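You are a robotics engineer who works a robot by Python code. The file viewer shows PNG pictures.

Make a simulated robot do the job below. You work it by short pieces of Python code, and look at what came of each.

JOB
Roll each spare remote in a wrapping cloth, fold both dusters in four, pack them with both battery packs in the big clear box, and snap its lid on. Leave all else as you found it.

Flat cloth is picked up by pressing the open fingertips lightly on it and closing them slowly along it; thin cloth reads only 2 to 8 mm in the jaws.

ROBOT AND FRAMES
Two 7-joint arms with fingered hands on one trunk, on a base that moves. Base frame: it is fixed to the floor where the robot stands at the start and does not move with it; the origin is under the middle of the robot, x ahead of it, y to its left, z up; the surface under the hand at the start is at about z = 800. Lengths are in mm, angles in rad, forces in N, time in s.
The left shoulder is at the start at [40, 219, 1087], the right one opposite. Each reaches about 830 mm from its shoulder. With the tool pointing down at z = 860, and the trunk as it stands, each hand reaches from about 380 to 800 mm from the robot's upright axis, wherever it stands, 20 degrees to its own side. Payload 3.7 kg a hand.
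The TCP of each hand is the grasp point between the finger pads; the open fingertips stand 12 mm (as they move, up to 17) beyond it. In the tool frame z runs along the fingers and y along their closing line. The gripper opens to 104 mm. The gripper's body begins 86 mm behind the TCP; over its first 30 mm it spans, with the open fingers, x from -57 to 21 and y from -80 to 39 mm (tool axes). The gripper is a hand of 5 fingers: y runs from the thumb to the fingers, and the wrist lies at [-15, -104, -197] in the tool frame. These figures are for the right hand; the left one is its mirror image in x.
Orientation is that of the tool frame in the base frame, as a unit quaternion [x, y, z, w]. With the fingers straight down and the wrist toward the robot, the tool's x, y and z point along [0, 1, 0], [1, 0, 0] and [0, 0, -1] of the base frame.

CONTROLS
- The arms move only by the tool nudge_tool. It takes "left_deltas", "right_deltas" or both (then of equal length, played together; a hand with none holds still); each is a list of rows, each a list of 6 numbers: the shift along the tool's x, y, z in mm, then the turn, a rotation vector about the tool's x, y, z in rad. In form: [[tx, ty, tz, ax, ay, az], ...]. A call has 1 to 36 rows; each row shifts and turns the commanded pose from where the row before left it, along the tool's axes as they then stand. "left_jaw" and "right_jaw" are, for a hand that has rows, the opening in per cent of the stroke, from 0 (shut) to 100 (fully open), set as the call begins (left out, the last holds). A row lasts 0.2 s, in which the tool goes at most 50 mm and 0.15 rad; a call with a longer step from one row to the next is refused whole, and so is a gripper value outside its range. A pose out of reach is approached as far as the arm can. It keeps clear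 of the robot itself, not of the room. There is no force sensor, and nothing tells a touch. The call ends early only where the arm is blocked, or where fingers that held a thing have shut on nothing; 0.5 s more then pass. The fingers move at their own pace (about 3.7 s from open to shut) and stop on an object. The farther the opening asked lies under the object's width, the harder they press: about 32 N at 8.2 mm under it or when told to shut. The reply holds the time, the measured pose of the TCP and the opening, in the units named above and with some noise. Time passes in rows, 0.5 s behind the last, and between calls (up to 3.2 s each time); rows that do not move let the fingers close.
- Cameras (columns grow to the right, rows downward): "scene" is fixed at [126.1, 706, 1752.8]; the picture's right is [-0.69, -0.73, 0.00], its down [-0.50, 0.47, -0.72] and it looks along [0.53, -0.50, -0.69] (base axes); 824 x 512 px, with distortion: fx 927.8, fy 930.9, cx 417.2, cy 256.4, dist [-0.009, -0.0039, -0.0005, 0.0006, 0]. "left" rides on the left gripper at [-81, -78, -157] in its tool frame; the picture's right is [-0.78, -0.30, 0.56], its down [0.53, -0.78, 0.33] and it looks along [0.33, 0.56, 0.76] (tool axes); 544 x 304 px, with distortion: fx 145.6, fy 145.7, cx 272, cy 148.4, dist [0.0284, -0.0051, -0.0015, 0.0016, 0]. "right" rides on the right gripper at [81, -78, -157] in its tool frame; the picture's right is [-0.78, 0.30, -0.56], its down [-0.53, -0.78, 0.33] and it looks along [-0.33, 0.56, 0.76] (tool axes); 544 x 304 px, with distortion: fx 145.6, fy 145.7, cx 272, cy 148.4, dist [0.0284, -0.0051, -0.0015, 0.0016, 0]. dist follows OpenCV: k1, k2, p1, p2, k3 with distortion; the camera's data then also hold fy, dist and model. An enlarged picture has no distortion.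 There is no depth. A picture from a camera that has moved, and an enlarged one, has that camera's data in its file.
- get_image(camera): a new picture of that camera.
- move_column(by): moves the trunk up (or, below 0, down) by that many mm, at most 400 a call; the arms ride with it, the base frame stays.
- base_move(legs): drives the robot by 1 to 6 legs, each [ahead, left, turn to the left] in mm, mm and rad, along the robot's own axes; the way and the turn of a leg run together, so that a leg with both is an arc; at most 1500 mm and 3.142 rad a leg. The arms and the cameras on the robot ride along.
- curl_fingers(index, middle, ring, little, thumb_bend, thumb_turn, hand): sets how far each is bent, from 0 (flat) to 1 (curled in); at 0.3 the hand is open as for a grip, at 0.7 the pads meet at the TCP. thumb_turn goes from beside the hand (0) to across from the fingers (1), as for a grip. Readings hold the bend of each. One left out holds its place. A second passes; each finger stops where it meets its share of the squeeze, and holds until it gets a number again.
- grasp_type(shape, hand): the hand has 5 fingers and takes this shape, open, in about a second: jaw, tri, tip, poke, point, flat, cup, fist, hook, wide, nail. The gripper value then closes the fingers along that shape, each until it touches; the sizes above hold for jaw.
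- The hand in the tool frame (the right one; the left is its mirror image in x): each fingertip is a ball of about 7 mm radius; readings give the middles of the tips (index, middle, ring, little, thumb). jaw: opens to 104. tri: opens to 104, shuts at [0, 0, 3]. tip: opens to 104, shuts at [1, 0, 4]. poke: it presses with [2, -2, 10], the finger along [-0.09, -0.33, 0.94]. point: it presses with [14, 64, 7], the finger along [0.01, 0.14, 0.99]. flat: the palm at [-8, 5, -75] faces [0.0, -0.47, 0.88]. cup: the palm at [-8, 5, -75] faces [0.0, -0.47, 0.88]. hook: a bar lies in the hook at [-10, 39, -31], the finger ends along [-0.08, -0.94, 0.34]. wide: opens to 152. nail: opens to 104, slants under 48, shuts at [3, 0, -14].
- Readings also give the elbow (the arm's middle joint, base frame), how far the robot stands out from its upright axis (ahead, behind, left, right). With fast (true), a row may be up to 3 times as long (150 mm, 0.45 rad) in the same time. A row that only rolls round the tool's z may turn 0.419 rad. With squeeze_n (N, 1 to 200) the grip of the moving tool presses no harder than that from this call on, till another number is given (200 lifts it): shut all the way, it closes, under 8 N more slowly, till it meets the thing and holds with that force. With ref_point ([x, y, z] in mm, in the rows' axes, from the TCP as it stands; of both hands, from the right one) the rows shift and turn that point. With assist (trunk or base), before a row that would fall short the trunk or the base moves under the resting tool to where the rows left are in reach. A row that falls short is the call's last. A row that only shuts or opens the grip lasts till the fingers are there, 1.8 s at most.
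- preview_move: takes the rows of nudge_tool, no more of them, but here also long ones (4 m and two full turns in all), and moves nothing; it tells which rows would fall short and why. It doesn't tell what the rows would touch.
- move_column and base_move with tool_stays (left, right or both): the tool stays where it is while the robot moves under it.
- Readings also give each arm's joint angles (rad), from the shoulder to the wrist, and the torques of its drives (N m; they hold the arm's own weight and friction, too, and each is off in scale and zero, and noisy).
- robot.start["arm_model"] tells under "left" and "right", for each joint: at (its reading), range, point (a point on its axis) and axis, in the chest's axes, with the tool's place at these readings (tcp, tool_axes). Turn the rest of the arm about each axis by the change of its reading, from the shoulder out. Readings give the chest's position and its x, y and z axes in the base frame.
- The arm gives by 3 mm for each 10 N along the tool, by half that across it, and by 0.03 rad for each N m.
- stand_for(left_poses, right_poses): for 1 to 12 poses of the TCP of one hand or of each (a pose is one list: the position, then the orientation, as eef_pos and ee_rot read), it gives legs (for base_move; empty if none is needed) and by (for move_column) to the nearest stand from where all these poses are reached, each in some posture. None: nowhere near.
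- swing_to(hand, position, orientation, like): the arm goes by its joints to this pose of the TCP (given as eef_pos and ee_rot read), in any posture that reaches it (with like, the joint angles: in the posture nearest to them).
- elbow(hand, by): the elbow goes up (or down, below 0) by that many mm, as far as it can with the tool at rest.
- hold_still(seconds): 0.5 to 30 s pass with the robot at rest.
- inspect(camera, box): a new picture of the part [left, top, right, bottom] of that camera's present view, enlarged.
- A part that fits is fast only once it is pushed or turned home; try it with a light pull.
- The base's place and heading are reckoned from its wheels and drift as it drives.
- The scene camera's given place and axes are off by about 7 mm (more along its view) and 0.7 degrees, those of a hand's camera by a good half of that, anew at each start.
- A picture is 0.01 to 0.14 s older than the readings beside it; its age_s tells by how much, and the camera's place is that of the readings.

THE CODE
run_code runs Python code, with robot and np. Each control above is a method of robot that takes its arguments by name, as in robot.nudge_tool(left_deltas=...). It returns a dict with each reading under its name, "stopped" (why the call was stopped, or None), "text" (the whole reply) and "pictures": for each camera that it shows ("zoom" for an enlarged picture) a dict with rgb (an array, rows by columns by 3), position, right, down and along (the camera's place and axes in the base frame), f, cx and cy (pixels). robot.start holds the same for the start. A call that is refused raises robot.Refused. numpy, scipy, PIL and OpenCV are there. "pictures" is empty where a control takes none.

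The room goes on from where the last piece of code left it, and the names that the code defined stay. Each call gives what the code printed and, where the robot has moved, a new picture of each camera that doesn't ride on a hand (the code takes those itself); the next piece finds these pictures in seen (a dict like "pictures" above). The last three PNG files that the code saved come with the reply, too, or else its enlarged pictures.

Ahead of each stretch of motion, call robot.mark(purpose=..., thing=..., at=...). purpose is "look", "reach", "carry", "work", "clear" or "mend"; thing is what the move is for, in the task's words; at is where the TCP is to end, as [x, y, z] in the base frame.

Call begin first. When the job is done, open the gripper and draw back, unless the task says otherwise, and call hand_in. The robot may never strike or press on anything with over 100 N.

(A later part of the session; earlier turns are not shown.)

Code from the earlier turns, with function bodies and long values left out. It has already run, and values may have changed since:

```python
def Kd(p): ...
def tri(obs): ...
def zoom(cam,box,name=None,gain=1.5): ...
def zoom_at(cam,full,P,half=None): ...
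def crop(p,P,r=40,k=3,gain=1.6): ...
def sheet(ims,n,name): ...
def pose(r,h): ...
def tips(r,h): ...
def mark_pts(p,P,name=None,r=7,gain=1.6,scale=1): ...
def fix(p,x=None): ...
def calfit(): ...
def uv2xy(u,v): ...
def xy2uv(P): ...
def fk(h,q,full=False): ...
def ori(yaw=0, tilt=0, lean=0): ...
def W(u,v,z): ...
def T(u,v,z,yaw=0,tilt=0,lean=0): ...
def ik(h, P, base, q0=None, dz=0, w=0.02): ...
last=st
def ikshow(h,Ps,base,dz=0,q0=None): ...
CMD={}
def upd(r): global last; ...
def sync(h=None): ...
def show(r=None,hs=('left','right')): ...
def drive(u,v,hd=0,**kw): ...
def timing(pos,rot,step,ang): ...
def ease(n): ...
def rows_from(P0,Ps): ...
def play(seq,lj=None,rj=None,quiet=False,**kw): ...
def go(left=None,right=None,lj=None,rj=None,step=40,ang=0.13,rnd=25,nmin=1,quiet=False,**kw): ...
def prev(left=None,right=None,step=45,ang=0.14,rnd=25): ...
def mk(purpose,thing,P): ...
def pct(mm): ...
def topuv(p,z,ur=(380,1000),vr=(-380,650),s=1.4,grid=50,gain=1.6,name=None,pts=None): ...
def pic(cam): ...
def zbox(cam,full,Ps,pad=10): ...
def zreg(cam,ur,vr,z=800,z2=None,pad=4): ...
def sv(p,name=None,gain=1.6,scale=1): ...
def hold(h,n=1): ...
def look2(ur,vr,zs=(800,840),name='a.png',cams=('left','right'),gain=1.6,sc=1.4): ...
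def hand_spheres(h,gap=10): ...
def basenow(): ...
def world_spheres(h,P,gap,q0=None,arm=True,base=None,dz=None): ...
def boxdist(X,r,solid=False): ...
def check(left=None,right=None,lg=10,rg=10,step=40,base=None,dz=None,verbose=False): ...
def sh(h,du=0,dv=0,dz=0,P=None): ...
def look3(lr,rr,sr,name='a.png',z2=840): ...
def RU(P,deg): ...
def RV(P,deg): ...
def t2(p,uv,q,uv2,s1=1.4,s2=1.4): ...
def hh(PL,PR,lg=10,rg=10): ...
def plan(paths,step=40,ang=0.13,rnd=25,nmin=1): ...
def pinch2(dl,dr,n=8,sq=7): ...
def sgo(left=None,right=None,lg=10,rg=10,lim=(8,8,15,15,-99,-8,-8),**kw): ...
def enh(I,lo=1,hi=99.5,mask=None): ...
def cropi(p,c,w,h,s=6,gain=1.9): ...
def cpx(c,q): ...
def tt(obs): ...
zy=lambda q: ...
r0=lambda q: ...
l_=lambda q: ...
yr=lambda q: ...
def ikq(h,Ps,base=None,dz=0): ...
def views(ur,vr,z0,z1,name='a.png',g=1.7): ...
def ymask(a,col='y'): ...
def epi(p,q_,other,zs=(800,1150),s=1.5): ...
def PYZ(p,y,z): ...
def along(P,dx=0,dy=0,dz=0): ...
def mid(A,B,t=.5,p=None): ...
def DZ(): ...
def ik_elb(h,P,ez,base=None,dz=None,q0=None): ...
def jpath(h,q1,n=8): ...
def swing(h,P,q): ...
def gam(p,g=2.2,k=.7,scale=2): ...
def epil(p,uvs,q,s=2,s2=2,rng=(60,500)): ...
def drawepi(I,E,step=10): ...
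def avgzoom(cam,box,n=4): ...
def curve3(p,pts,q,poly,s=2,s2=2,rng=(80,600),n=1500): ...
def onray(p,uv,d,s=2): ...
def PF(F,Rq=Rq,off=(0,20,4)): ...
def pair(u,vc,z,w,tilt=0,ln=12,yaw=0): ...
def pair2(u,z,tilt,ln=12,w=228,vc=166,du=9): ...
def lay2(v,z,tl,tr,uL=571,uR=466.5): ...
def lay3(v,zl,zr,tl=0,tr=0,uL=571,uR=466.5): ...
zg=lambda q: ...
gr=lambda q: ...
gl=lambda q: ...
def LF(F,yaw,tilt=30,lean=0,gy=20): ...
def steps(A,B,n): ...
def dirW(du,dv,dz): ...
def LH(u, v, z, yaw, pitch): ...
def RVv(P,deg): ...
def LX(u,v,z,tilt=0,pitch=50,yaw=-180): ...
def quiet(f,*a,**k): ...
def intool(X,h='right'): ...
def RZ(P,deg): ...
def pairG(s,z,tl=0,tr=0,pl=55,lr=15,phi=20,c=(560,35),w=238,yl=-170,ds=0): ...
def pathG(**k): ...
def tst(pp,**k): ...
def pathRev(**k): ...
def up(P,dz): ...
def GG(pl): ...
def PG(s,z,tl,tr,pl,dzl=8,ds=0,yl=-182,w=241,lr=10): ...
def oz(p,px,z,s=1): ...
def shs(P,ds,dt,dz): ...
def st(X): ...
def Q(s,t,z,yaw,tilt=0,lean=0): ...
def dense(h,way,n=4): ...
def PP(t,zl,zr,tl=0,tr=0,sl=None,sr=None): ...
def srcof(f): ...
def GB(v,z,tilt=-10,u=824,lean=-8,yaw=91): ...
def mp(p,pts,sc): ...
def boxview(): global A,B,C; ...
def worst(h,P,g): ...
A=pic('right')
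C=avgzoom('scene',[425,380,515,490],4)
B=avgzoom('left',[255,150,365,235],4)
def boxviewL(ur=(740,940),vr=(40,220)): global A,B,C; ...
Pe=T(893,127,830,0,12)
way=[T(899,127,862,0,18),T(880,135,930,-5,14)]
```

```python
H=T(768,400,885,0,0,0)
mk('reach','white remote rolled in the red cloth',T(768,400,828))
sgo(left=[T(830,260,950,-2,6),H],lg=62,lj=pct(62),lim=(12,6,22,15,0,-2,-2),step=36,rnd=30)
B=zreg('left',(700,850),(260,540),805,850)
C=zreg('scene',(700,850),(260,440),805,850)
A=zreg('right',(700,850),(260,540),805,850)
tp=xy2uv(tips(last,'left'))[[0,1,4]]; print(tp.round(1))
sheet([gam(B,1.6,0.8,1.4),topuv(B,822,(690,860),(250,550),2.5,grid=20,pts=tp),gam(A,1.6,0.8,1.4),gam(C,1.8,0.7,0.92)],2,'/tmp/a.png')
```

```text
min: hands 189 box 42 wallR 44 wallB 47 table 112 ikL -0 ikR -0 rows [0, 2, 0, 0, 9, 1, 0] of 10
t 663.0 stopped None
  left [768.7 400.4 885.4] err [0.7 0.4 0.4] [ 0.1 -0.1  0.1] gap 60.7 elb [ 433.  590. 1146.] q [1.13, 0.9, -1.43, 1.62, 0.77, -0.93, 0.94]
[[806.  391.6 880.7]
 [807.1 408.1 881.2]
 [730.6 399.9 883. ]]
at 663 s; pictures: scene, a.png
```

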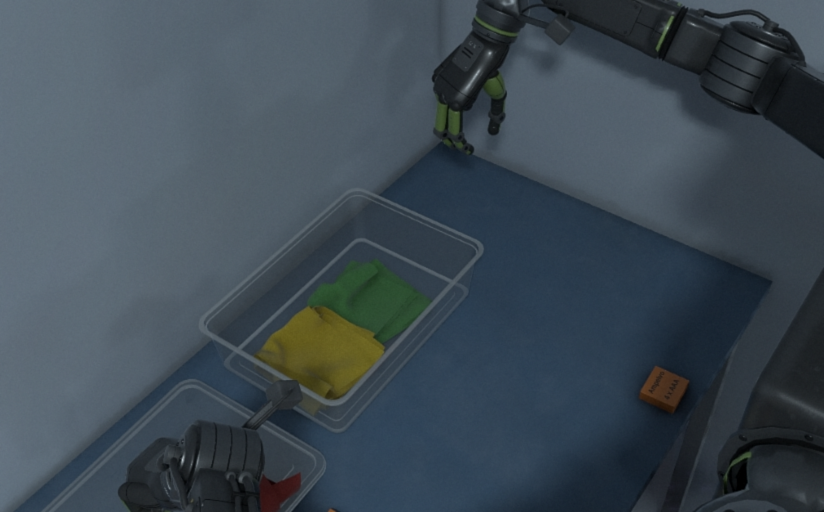

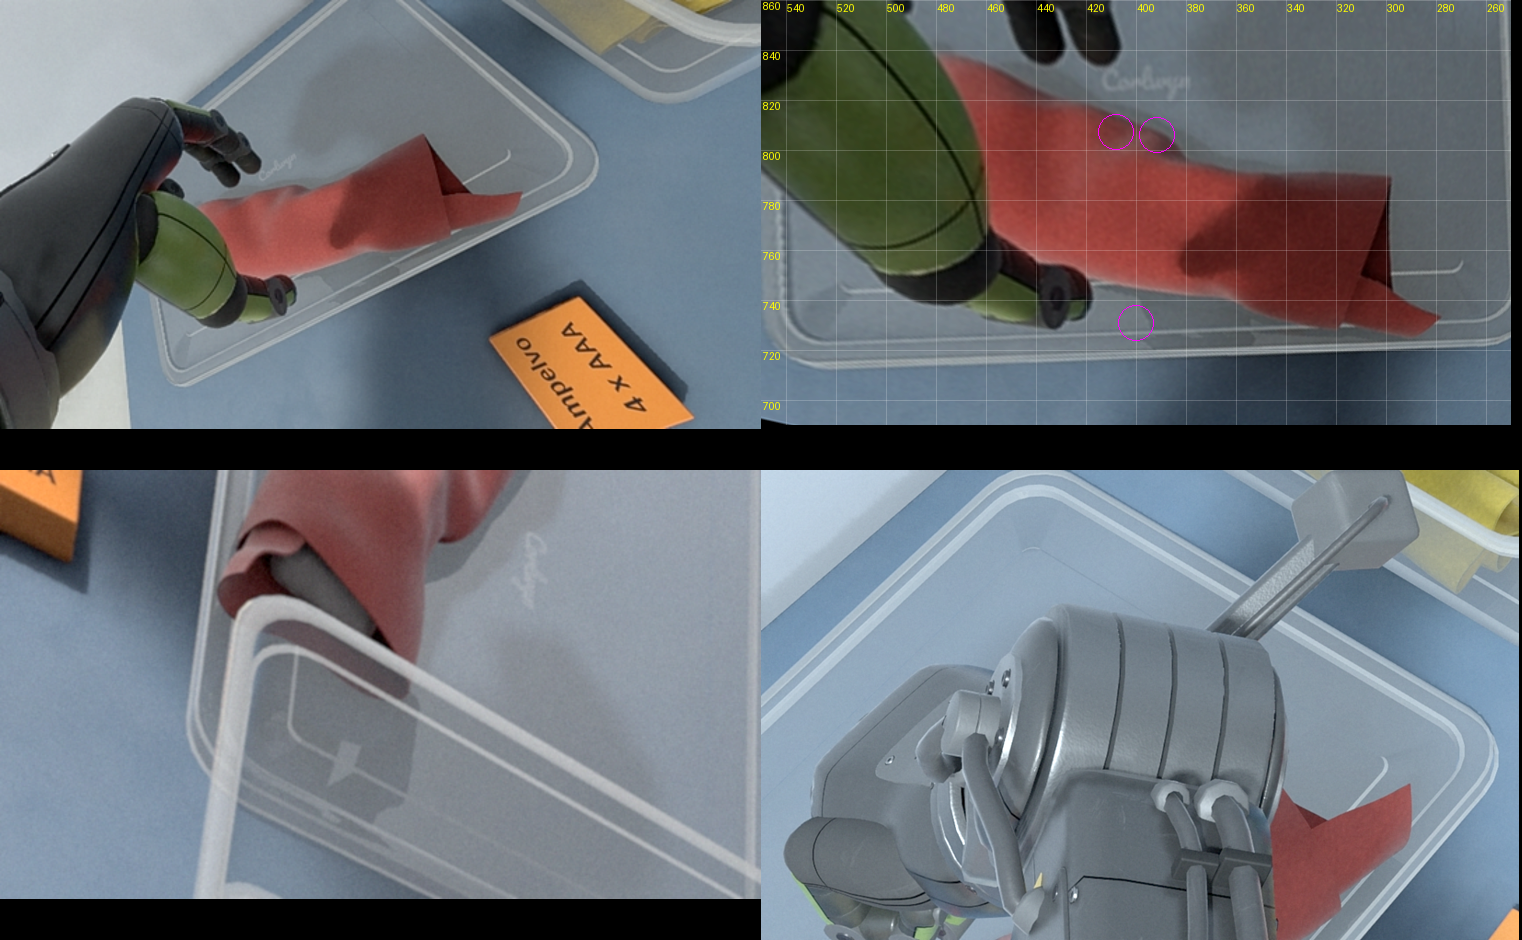

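```python
Pg=T(774,402,825,-7,0,0)
mk('reach','white remote rolled in the red cloth',Pg)
sgo(left=[up(Pg,30),Pg],lg=70,lj=pct(70),lim=(12,6,22,15,0,-2,-2),step=18,rnd=10)
play({'left':[Pg]*8},lj=0,squeeze_n=12)
print(last['left_fingertips'])
B=zreg('left',(700,850),(260,540),805,850)
A=zreg('right',(700,850),(260,540),805,850)
sheet([gam(B,1.6,0.8,1.4),gam(A,1.6,0.8,1.4)],2,'/tmp/a.png')
```

```text
min: hands 447 box 120 wallR 44 wallB 113 table 52 ikL -0 ikR -0 rows [0, 0, 0, 0, 1, 0, 0] of 2
t 664.2 stopped None
  left [773.9 402.6 825.1] err [-0.1  0.6  0.1] [ 0.2 -0.2  0. ] gap 68.1 elb [ 435.  577. 1122.] q [1.04, 0.85, -1.45, 1.44, 0.8, -0.72, 0.77]
t 668.1 stopped None
  left [774.  402.6 825.5] err [-0.   0.6  0.5] [ 0.2 -0.2  0. ] gap 32.2 elb [ 435.  577. 1122.] q [1.04, 0.85, -1.45, 1.44, 0.8, -0.72, 0.77]
[[-8.9, 19.3, 4.1], [8.4, 20.1, 3.9], [24.8, -5.4, -65.8], [36.7, -6.6, -69.6], [-0.2, -33.1, 2.6]]
at 668 s; pictures: scene, a.png
```

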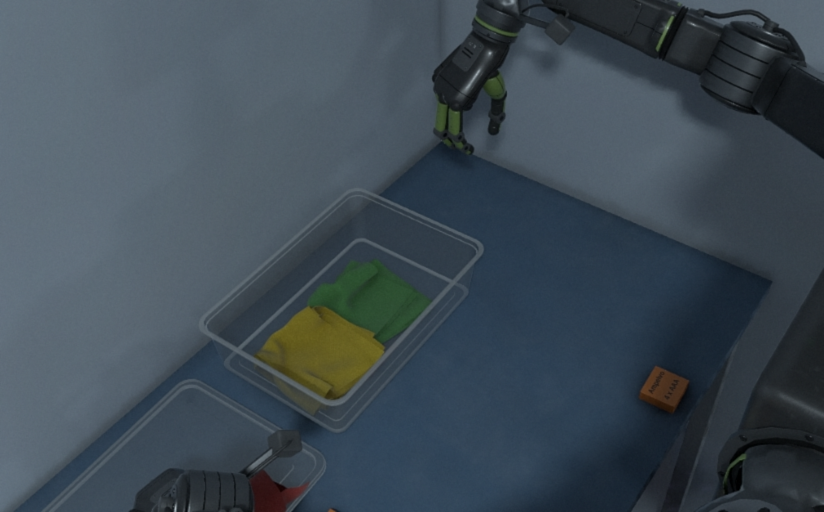

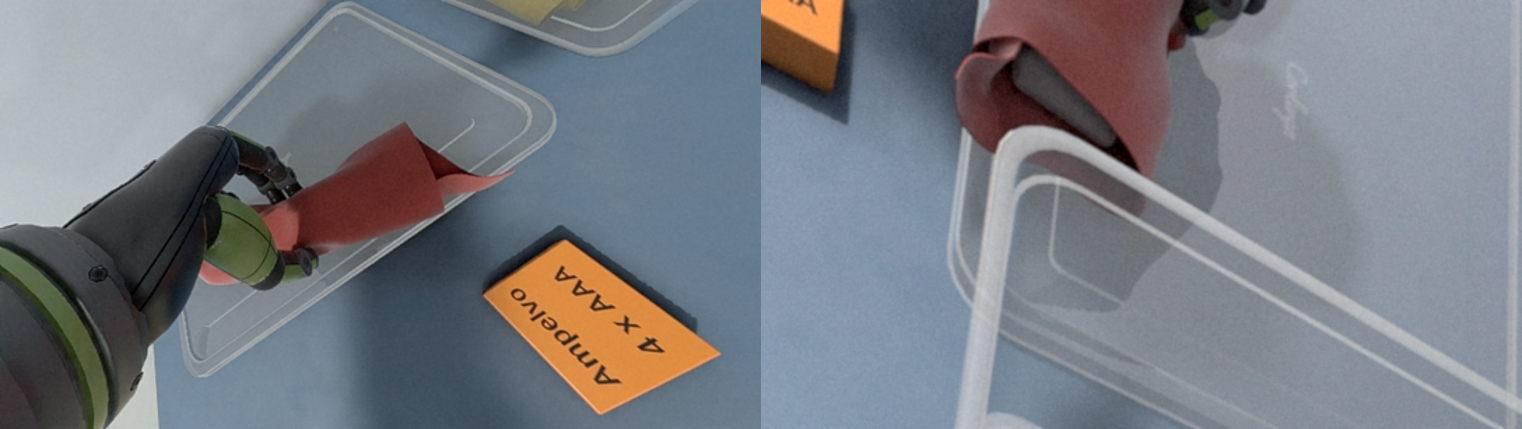

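```python
sync()
show(last) if False else None
for f in [T,sgo,go,play,check,worst,ikq,mid,along,up,sh,drive,mk,pic,zreg,views,boxview,topuv,pinch2]:
    try:
        print(srcof(f))
    except Exception as e:
        print(f,e)
```

```text
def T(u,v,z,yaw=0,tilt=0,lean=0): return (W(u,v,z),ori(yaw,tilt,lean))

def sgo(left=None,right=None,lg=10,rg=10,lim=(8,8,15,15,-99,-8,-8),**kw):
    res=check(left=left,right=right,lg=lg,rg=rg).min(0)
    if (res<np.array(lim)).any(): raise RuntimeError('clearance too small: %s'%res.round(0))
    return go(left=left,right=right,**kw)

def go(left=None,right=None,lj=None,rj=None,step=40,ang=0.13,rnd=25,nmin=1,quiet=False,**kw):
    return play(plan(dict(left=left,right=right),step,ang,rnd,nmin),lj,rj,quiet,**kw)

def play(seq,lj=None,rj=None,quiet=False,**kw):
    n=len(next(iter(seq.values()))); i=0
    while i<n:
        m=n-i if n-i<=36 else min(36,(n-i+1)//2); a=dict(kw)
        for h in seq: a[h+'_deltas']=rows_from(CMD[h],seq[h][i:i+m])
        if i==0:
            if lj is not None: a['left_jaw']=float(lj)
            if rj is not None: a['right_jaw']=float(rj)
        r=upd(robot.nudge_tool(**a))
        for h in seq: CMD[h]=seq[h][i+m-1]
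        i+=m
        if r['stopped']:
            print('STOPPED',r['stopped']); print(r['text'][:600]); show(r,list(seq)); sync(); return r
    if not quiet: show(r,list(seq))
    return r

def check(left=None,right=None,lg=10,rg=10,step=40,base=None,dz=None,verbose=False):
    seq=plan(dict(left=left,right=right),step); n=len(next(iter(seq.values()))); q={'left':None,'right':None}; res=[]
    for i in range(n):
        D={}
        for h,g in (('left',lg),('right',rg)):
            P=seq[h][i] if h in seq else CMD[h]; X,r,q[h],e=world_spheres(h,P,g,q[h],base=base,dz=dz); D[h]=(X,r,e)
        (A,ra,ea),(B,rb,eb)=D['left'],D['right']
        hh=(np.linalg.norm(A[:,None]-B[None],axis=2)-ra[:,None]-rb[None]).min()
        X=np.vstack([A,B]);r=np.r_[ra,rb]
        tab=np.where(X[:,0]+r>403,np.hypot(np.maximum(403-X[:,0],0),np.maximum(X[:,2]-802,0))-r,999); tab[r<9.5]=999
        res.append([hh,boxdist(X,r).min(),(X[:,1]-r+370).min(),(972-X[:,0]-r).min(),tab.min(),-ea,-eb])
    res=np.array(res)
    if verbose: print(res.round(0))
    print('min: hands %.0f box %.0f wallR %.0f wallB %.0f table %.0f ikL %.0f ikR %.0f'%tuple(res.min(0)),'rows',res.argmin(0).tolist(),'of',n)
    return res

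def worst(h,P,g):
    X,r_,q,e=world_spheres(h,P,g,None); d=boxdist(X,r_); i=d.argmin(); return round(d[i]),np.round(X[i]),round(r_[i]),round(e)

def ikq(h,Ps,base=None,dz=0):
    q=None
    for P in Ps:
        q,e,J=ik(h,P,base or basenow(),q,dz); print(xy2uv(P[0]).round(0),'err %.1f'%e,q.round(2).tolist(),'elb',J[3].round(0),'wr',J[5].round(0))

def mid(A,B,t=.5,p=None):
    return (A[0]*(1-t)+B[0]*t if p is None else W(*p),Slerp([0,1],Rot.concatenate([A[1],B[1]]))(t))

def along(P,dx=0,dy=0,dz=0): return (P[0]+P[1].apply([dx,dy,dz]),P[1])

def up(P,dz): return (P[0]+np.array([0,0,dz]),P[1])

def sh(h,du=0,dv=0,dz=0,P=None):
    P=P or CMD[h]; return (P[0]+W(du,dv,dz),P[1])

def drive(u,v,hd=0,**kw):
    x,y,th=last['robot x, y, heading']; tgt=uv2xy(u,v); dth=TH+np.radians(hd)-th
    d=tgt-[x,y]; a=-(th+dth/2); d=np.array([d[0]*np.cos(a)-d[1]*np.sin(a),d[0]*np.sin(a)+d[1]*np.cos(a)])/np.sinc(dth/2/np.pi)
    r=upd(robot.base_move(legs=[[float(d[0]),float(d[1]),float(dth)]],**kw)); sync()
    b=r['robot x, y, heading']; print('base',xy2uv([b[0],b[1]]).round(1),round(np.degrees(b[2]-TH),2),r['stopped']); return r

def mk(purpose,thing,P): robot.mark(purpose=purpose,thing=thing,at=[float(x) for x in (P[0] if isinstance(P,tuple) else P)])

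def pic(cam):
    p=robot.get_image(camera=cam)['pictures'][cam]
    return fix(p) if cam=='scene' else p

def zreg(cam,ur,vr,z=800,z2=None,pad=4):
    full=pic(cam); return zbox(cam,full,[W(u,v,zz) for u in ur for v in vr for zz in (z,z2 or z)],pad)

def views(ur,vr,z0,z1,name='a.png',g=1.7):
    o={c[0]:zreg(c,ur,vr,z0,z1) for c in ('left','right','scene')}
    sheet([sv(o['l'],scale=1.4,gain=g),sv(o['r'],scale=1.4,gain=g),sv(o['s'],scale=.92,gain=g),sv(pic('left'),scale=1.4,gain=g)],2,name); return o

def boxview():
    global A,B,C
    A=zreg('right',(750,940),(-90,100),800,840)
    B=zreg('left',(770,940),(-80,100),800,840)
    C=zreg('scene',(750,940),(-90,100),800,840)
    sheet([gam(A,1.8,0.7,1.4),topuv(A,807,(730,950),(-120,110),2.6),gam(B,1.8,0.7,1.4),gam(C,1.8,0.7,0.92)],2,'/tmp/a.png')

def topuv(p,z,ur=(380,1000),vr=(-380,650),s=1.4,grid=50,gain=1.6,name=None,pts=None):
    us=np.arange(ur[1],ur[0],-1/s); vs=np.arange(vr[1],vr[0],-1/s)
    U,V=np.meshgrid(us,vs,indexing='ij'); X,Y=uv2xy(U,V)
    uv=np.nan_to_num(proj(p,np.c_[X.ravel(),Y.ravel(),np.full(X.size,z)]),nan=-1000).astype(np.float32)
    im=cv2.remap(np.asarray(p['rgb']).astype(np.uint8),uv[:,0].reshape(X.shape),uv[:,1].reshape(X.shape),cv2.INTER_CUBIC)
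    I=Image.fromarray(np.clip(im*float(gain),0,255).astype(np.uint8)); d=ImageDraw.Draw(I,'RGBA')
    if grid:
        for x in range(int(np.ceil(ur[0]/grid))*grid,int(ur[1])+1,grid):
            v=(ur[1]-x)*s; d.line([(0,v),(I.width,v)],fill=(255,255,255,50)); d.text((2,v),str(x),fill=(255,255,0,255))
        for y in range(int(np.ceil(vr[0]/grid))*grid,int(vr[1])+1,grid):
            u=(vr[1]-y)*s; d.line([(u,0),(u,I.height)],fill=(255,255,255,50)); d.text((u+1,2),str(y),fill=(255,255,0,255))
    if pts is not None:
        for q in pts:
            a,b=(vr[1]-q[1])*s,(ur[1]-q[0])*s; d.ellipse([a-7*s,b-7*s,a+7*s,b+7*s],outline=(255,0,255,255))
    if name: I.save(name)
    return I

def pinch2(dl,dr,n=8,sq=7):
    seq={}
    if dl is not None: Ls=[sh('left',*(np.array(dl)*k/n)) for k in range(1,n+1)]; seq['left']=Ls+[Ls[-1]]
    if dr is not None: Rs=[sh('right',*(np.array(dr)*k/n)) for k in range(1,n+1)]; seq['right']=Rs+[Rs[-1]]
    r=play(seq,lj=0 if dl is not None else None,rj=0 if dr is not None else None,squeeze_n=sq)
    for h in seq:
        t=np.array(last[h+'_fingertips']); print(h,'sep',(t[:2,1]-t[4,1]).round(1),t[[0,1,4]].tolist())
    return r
at 668 s; pictures: none, as the robot has not moved
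```

```python
L=pic('left'); R=pic('right'); S=pic('scene')
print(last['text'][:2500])
print(srcof(ori)); print(srcof(gam)); print(srcof(sheet)); print(srcof(plan))
sheet([gam(L,1.6,0.8,1.8),gam(R,1.6,0.8,1.8),gam(S,1.4,0.8,1.2),topuv(S,810,(400,1000),(-200,620),1.0)],2,'/tmp/a.png')
```

```text
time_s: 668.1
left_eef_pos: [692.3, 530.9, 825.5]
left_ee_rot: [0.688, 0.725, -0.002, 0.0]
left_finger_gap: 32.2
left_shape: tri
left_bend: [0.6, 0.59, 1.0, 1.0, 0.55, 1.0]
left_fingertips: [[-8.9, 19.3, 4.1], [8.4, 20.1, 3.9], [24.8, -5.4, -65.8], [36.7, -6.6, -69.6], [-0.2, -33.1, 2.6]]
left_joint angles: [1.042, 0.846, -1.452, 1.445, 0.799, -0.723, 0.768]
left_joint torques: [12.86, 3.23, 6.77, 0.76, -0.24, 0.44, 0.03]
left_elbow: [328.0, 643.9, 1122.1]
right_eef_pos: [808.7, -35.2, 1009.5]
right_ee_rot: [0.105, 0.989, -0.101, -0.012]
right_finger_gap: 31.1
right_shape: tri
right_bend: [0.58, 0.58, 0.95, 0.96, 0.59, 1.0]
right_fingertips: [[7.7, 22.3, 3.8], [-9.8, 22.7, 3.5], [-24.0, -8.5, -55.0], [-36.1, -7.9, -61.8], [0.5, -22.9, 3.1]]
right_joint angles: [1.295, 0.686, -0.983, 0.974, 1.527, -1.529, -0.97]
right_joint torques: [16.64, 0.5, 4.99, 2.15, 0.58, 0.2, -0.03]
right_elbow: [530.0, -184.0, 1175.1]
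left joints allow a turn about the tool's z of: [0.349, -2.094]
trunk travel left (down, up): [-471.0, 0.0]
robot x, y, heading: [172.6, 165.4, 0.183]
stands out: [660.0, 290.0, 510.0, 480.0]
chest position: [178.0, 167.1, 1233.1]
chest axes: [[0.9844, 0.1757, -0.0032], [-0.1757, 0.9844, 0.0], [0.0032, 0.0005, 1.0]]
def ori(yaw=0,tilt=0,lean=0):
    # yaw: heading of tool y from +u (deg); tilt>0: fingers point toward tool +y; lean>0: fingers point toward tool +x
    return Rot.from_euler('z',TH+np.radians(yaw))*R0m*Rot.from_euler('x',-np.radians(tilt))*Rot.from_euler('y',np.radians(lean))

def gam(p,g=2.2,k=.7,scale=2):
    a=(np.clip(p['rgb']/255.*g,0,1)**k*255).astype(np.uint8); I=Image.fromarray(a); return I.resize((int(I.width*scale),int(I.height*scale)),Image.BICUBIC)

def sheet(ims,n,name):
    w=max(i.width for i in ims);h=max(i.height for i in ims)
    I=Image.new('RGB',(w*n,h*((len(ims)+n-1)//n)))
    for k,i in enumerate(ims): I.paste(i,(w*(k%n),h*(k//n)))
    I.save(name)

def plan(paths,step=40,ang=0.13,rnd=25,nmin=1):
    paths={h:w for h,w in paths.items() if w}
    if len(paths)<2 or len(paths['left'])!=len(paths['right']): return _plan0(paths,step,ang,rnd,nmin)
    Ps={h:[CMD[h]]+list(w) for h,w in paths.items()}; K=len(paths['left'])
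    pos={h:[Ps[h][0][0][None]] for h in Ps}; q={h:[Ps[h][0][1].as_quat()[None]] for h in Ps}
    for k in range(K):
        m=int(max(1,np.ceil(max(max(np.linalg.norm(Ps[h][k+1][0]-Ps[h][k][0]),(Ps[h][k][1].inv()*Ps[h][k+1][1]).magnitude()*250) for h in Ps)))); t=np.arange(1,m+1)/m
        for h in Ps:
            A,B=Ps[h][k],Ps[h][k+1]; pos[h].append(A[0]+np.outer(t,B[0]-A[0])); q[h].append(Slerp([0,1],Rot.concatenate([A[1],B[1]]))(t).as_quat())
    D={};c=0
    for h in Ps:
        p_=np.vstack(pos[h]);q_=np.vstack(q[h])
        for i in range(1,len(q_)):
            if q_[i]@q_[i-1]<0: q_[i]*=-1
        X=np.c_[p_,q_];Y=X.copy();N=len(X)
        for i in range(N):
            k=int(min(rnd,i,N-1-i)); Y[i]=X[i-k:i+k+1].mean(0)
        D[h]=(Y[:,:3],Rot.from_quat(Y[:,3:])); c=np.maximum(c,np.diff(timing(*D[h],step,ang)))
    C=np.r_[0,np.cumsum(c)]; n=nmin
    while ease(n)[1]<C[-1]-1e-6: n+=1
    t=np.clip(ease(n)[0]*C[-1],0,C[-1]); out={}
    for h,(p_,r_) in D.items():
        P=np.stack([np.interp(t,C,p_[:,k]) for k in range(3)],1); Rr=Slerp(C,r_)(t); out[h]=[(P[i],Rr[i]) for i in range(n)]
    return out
at 668 s; pictures: a.png
```

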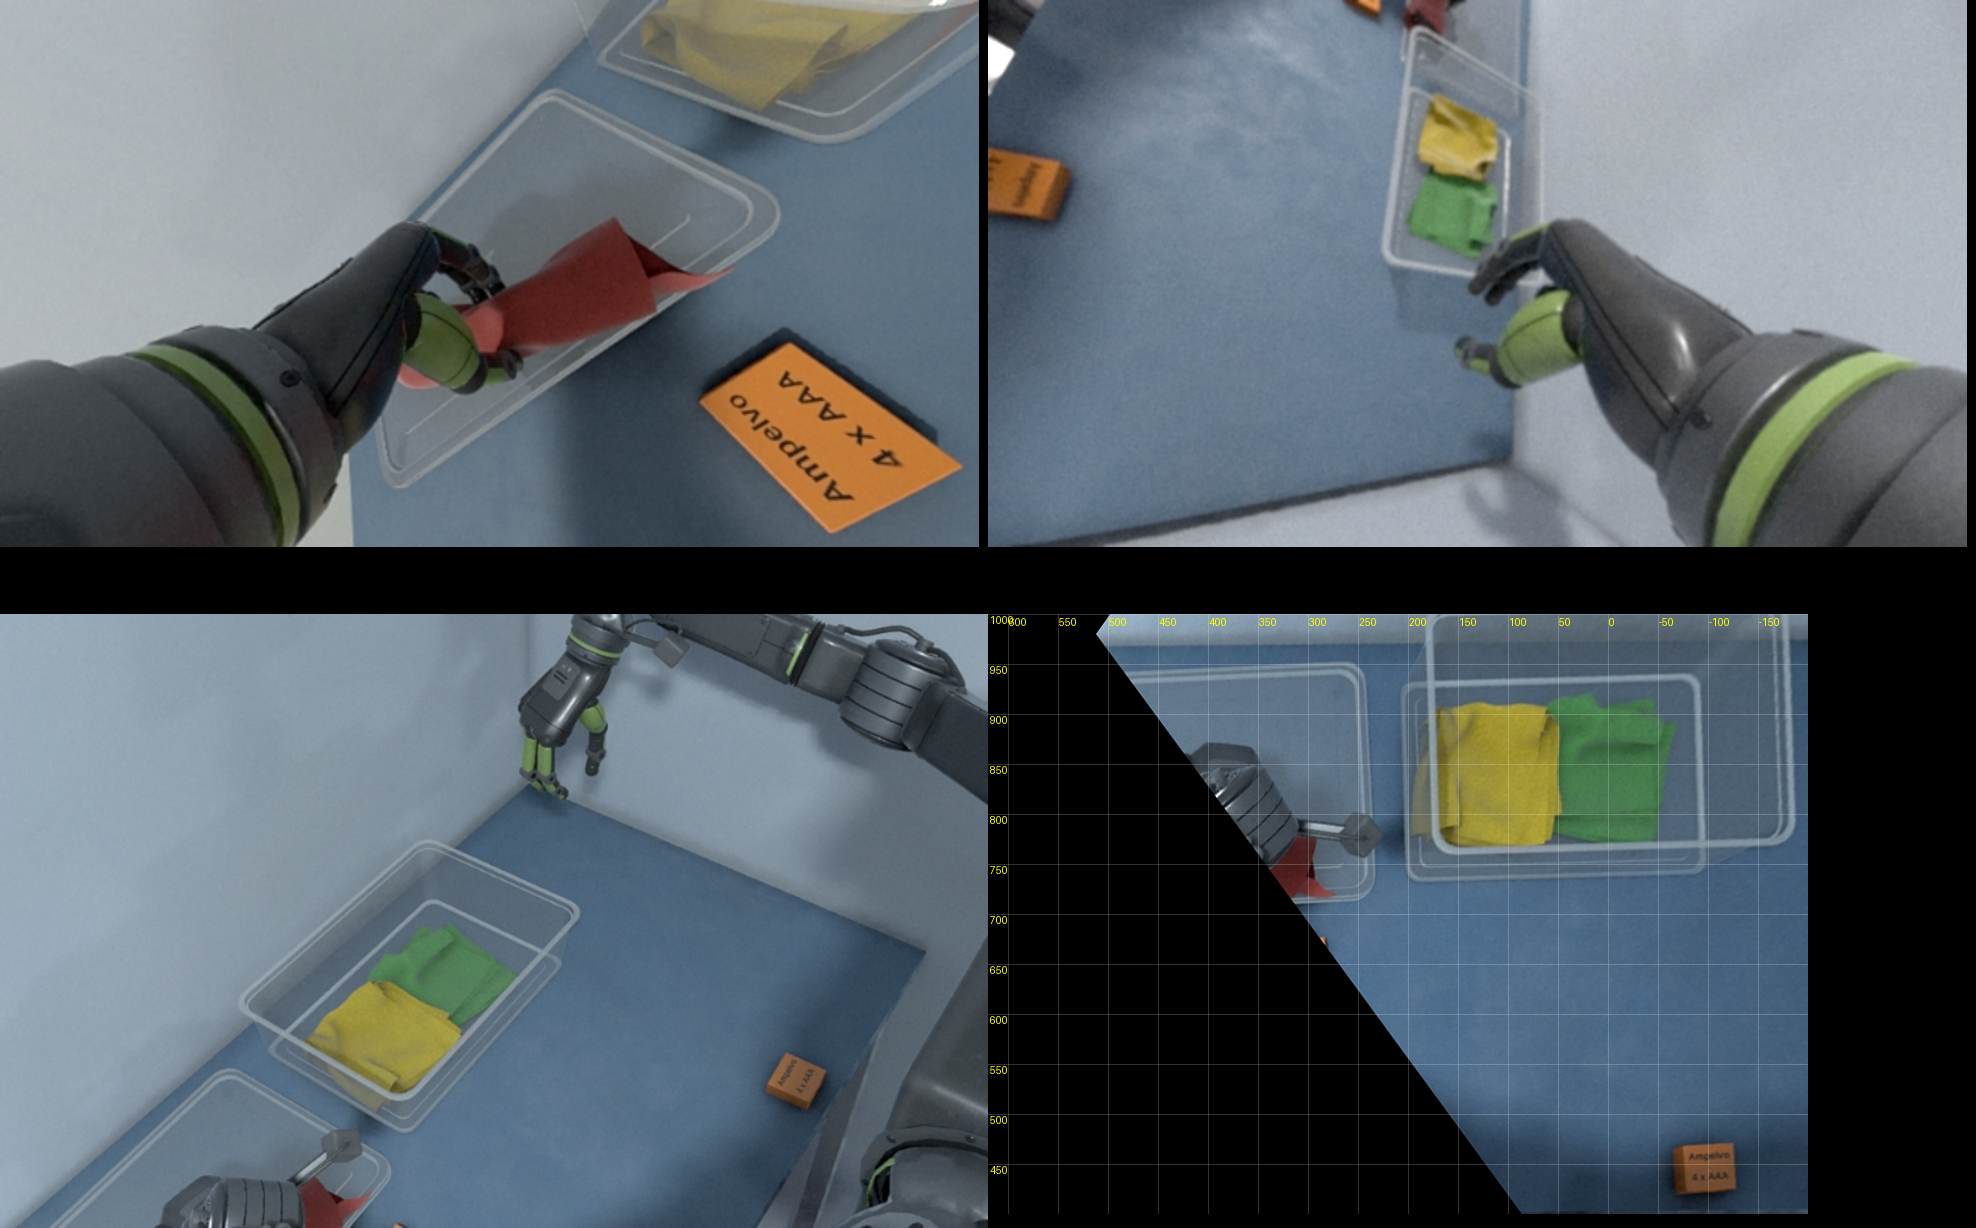

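```python
A=zreg('left',(715,815),(265,420),805,850)
B=zreg('right',(715,815),(265,520),805,850)
sheet([gam(A,1.8,0.7,1.8),gam(B,1.8,0.7,1.8)],2,'/tmp/a.png')
P1=T(774,402,860,-7,0,0)
P2=T(790,390,960,-5,5,0)
P3=T(860,50,960,1.5,12,0)
check(left=[P1,P2,P3],lg=32)
ikq('left',[CMD['left'],P1,P2,P3,T(880,50,840,1.5,12,0)],dz=DZ())
print(srcof(DZ))
```

```text
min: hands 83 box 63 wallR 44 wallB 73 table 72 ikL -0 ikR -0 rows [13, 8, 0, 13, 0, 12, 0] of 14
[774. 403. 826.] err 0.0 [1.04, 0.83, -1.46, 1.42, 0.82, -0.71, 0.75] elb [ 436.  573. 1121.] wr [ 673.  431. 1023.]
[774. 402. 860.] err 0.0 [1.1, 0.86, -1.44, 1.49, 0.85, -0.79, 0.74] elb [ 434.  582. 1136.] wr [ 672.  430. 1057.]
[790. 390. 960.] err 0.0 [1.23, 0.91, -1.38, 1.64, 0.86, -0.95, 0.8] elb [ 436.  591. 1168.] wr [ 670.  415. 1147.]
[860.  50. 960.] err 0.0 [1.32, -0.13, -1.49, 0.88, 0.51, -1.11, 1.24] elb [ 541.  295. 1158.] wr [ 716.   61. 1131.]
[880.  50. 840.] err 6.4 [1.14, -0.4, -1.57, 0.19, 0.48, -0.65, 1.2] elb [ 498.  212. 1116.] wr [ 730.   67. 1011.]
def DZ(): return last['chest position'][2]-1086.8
at 668 s; pictures: a.png
```

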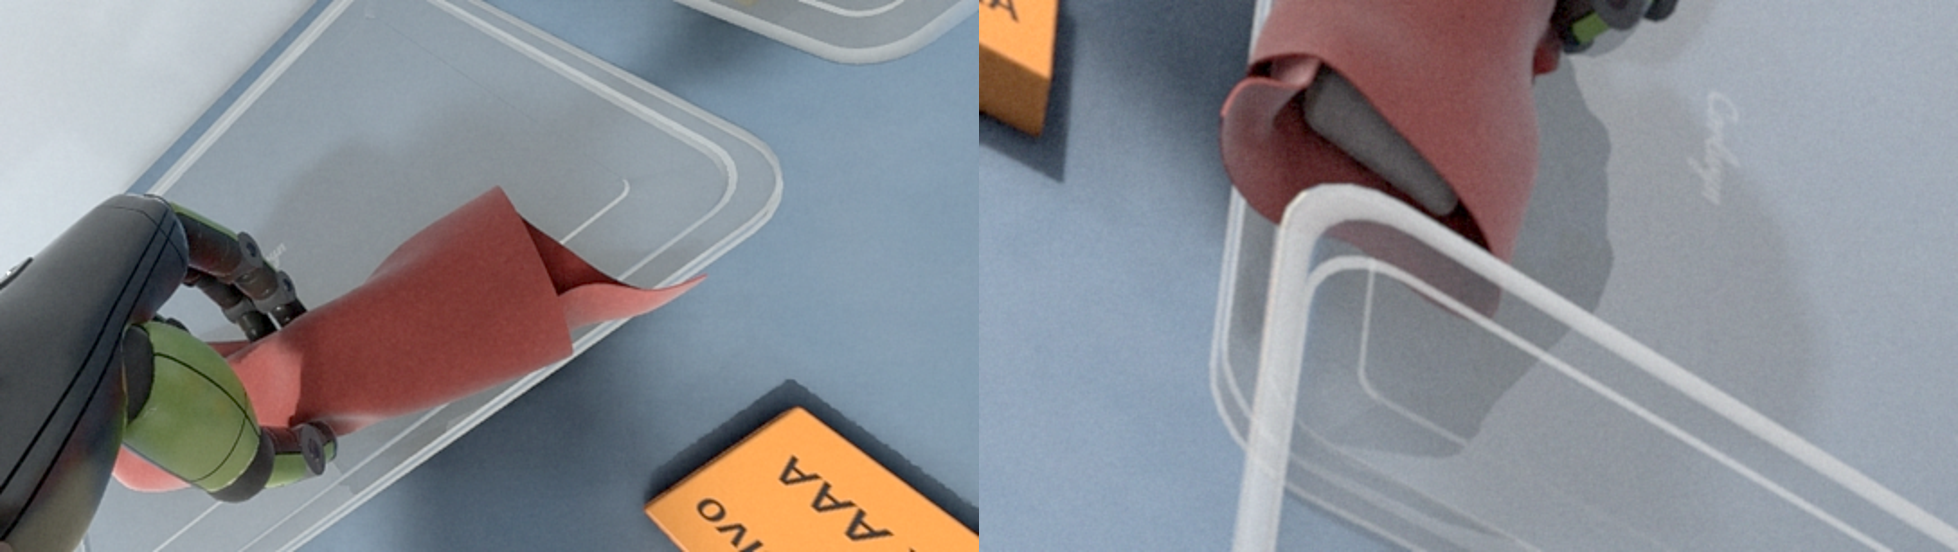

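```python
mk('carry','white remote rolled in the red cloth, into the box',T(875,50,840))
r=go(left=[T(776,402,870,-6,0,0)],step=14)
print(last['left_fingertips'],last['left_finger_gap'])
A=zreg('left',(705,825),(265,430),805,900)
B=zreg('right',(705,825),(265,520),805,900)
sheet([gam(A,1.8,0.7,1.8),gam(B,1.8,0.7,1.8),gam(pic('left'),1.6,.8,1.8),gam(zreg('scene',(705,825),(250,400),805,900),1.6,.8,1.1)],2,'/tmp/a.png')
```

```text
t 669.7 stopped None
  left [776.6 402.2 869.7] err [ 0.6  0.2 -0.3] [-0.2  0.2 -0.1] gap 32.2 elb [ 435.  586. 1142.] q [1.12, 0.89, -1.45, 1.54, 0.83, -0.82, 0.79]
[[-8.9, 19.3, 4.1], [8.4, 20.1, 3.9], [24.8, -5.4, -65.8], [36.7, -6.6, -69.6], [-0.2, -33.1, 2.6]] 32.2
at 670 s; pictures: scene, a.png
```

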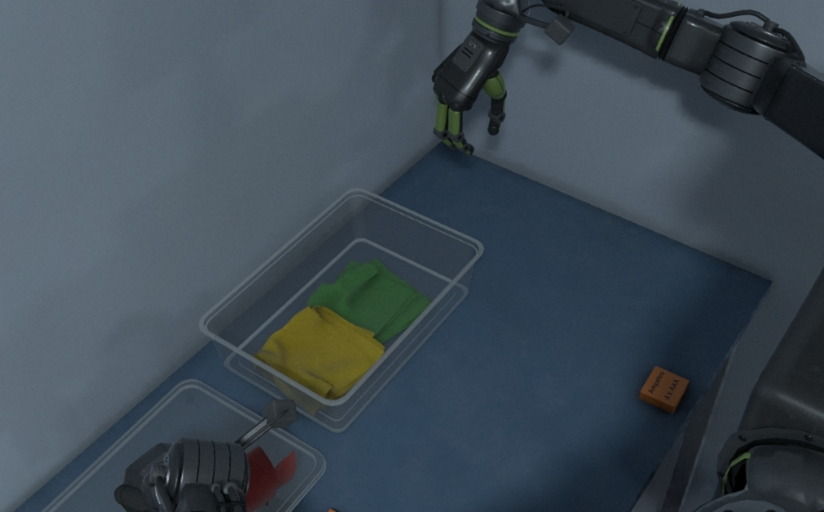

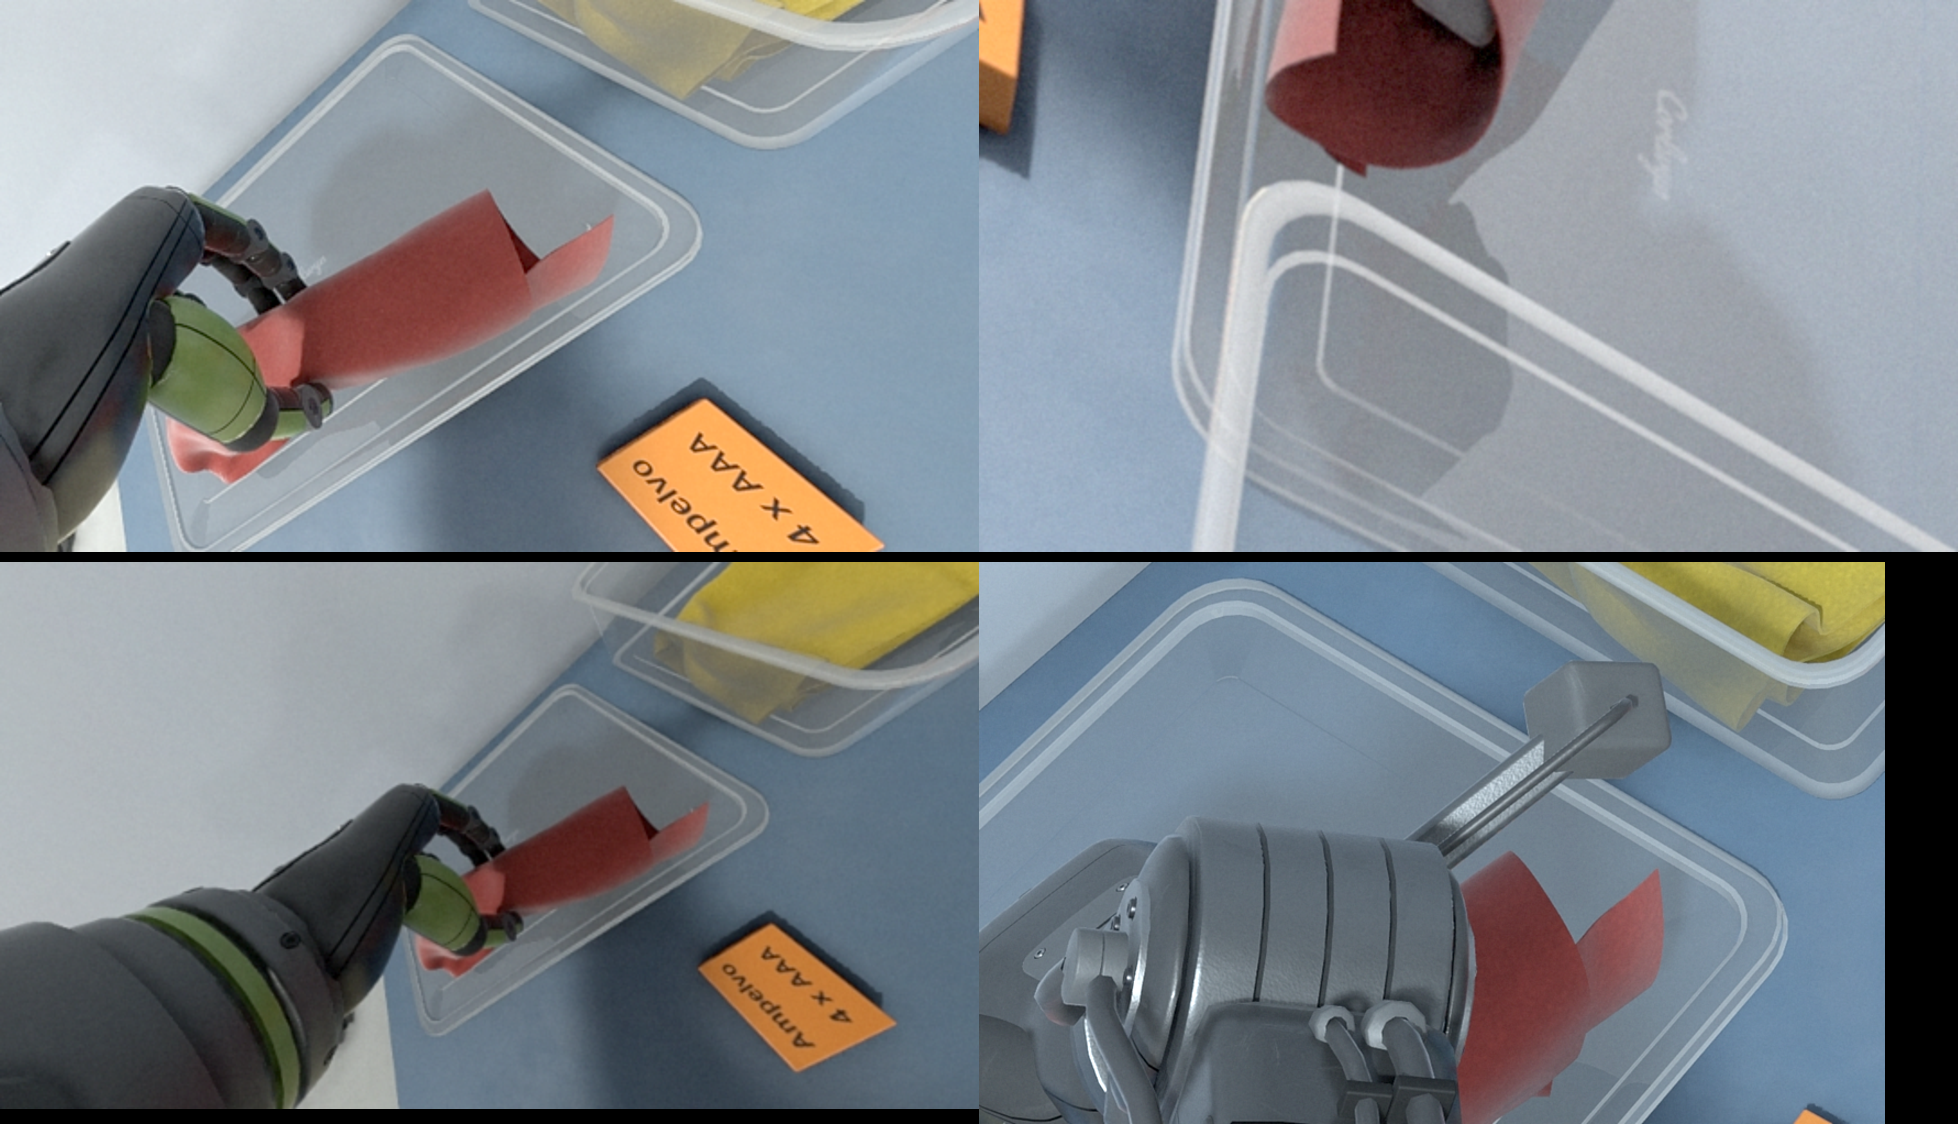

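```python
P2=T(785,385,975,-5,3,0)
P3=T(865,55,960,-2,12,0)
r=sgo(left=[P2,P3],lg=32,lim=(20,20,22,15,0,-2,-2),step=34,rnd=60)
print(last['left_fingertips'],last['left_finger_gap'])
A=zreg('left',(810,920),(-80,100),880,980)
B=zreg('right',(810,920),(-80,180),880,980)
sheet([gam(A,1.8,0.7,1.8),gam(B,1.8,0.7,1.8),gam(pic('left'),1.6,.8,1.8),gam(zreg('scene',(760,940),(-90,200),805,980),1.6,.8,1.1)],2,'/tmp/a.png')
```

```text
min: hands 93 box 70 wallR 44 wallB 67 table 115 ikL -0 ikR -0 rows [12, 7, 0, 12, 0, 11, 0] of 13
t 674.0 stopped None
  left [865.3  54.2 958.7] err [ 0.3 -0.8 -1.3] [0.1 0.3 0.1] gap 32.2 elb [ 544.  310. 1152.] q [1.3, -0.07, -1.45, 0.94, 0.5, -1.09, 1.18]
[[-8.9, 19.3, 4.1], [8.4, 20.1, 3.9], [24.8, -5.4, -65.8], [36.7, -6.6, -69.6], [-0.2, -33.1, 2.6]] 32.2
at 675 s; pictures: scene, a.png
```

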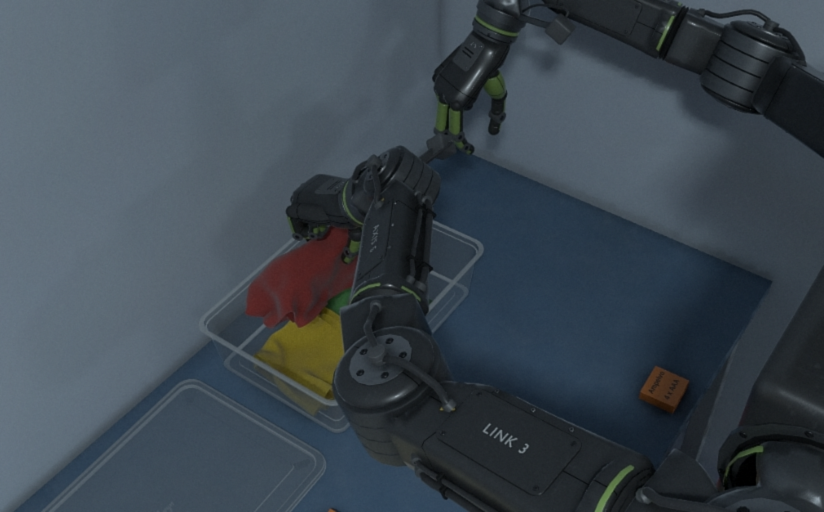

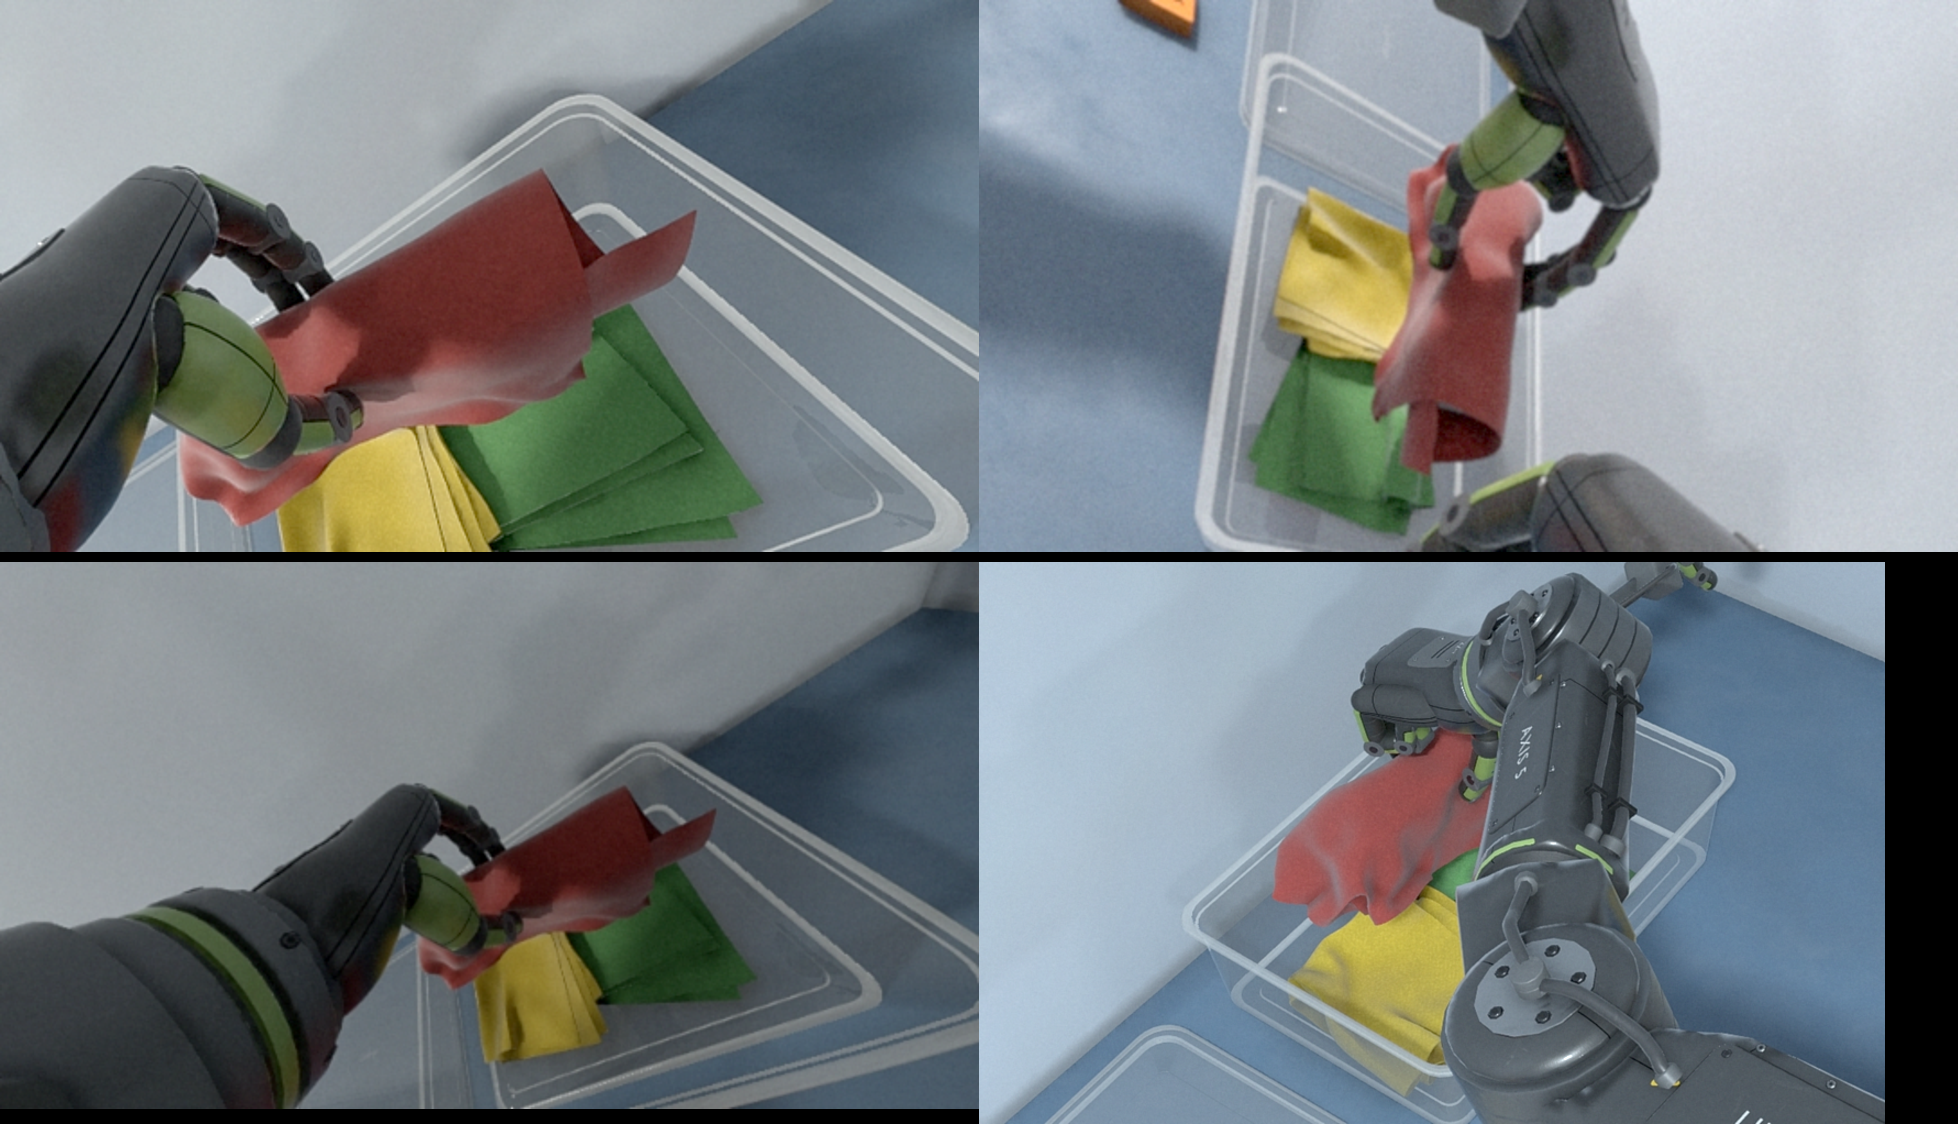

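```python
print(srcof(t2)); print(srcof(oz))
C=zreg('scene',(760,940),(-90,200),805,980)
print(t2(A,(697,210),B,(451,470),1.8,1.8))
print(t2(A,(586,377),B,(399,418),1.8,1.8))
print(t2(A,(240,524),C,(1381-979,924-562),1.8,1.1))
print(t2(A,(190,495),C,(1320-979,924-562),1.8,1.1))
for P in [T(900,55,900,0,20,0),T(905,55,880,0,25,0),T(890,55,850,0,20,0),T(885,55,840,0,15,0),T(880,55,835,0,12,0),T(885,55,835,0,20,0),T(890,55,835,0,25,0)]:
    print(xy2uv(P[0]).round(), worst('left',P,32), worst('left',P,60))
```

```text
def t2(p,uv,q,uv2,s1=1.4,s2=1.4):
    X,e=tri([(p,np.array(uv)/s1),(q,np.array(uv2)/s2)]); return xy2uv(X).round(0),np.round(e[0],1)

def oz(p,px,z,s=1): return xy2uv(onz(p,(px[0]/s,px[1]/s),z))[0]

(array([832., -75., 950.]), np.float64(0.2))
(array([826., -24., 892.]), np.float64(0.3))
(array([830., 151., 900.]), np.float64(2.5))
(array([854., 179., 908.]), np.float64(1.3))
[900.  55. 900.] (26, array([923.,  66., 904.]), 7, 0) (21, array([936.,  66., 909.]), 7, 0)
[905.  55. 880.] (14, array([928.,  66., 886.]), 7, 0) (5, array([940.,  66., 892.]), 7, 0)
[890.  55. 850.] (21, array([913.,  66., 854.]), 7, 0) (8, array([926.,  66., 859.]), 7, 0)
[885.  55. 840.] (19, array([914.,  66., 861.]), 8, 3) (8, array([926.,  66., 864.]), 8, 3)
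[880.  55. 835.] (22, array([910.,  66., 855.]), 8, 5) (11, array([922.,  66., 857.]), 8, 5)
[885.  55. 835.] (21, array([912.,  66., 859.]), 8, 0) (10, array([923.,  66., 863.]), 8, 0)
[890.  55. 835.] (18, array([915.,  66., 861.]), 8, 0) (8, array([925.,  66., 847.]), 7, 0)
at 675 s; pictures: 1572_zoom.png
```

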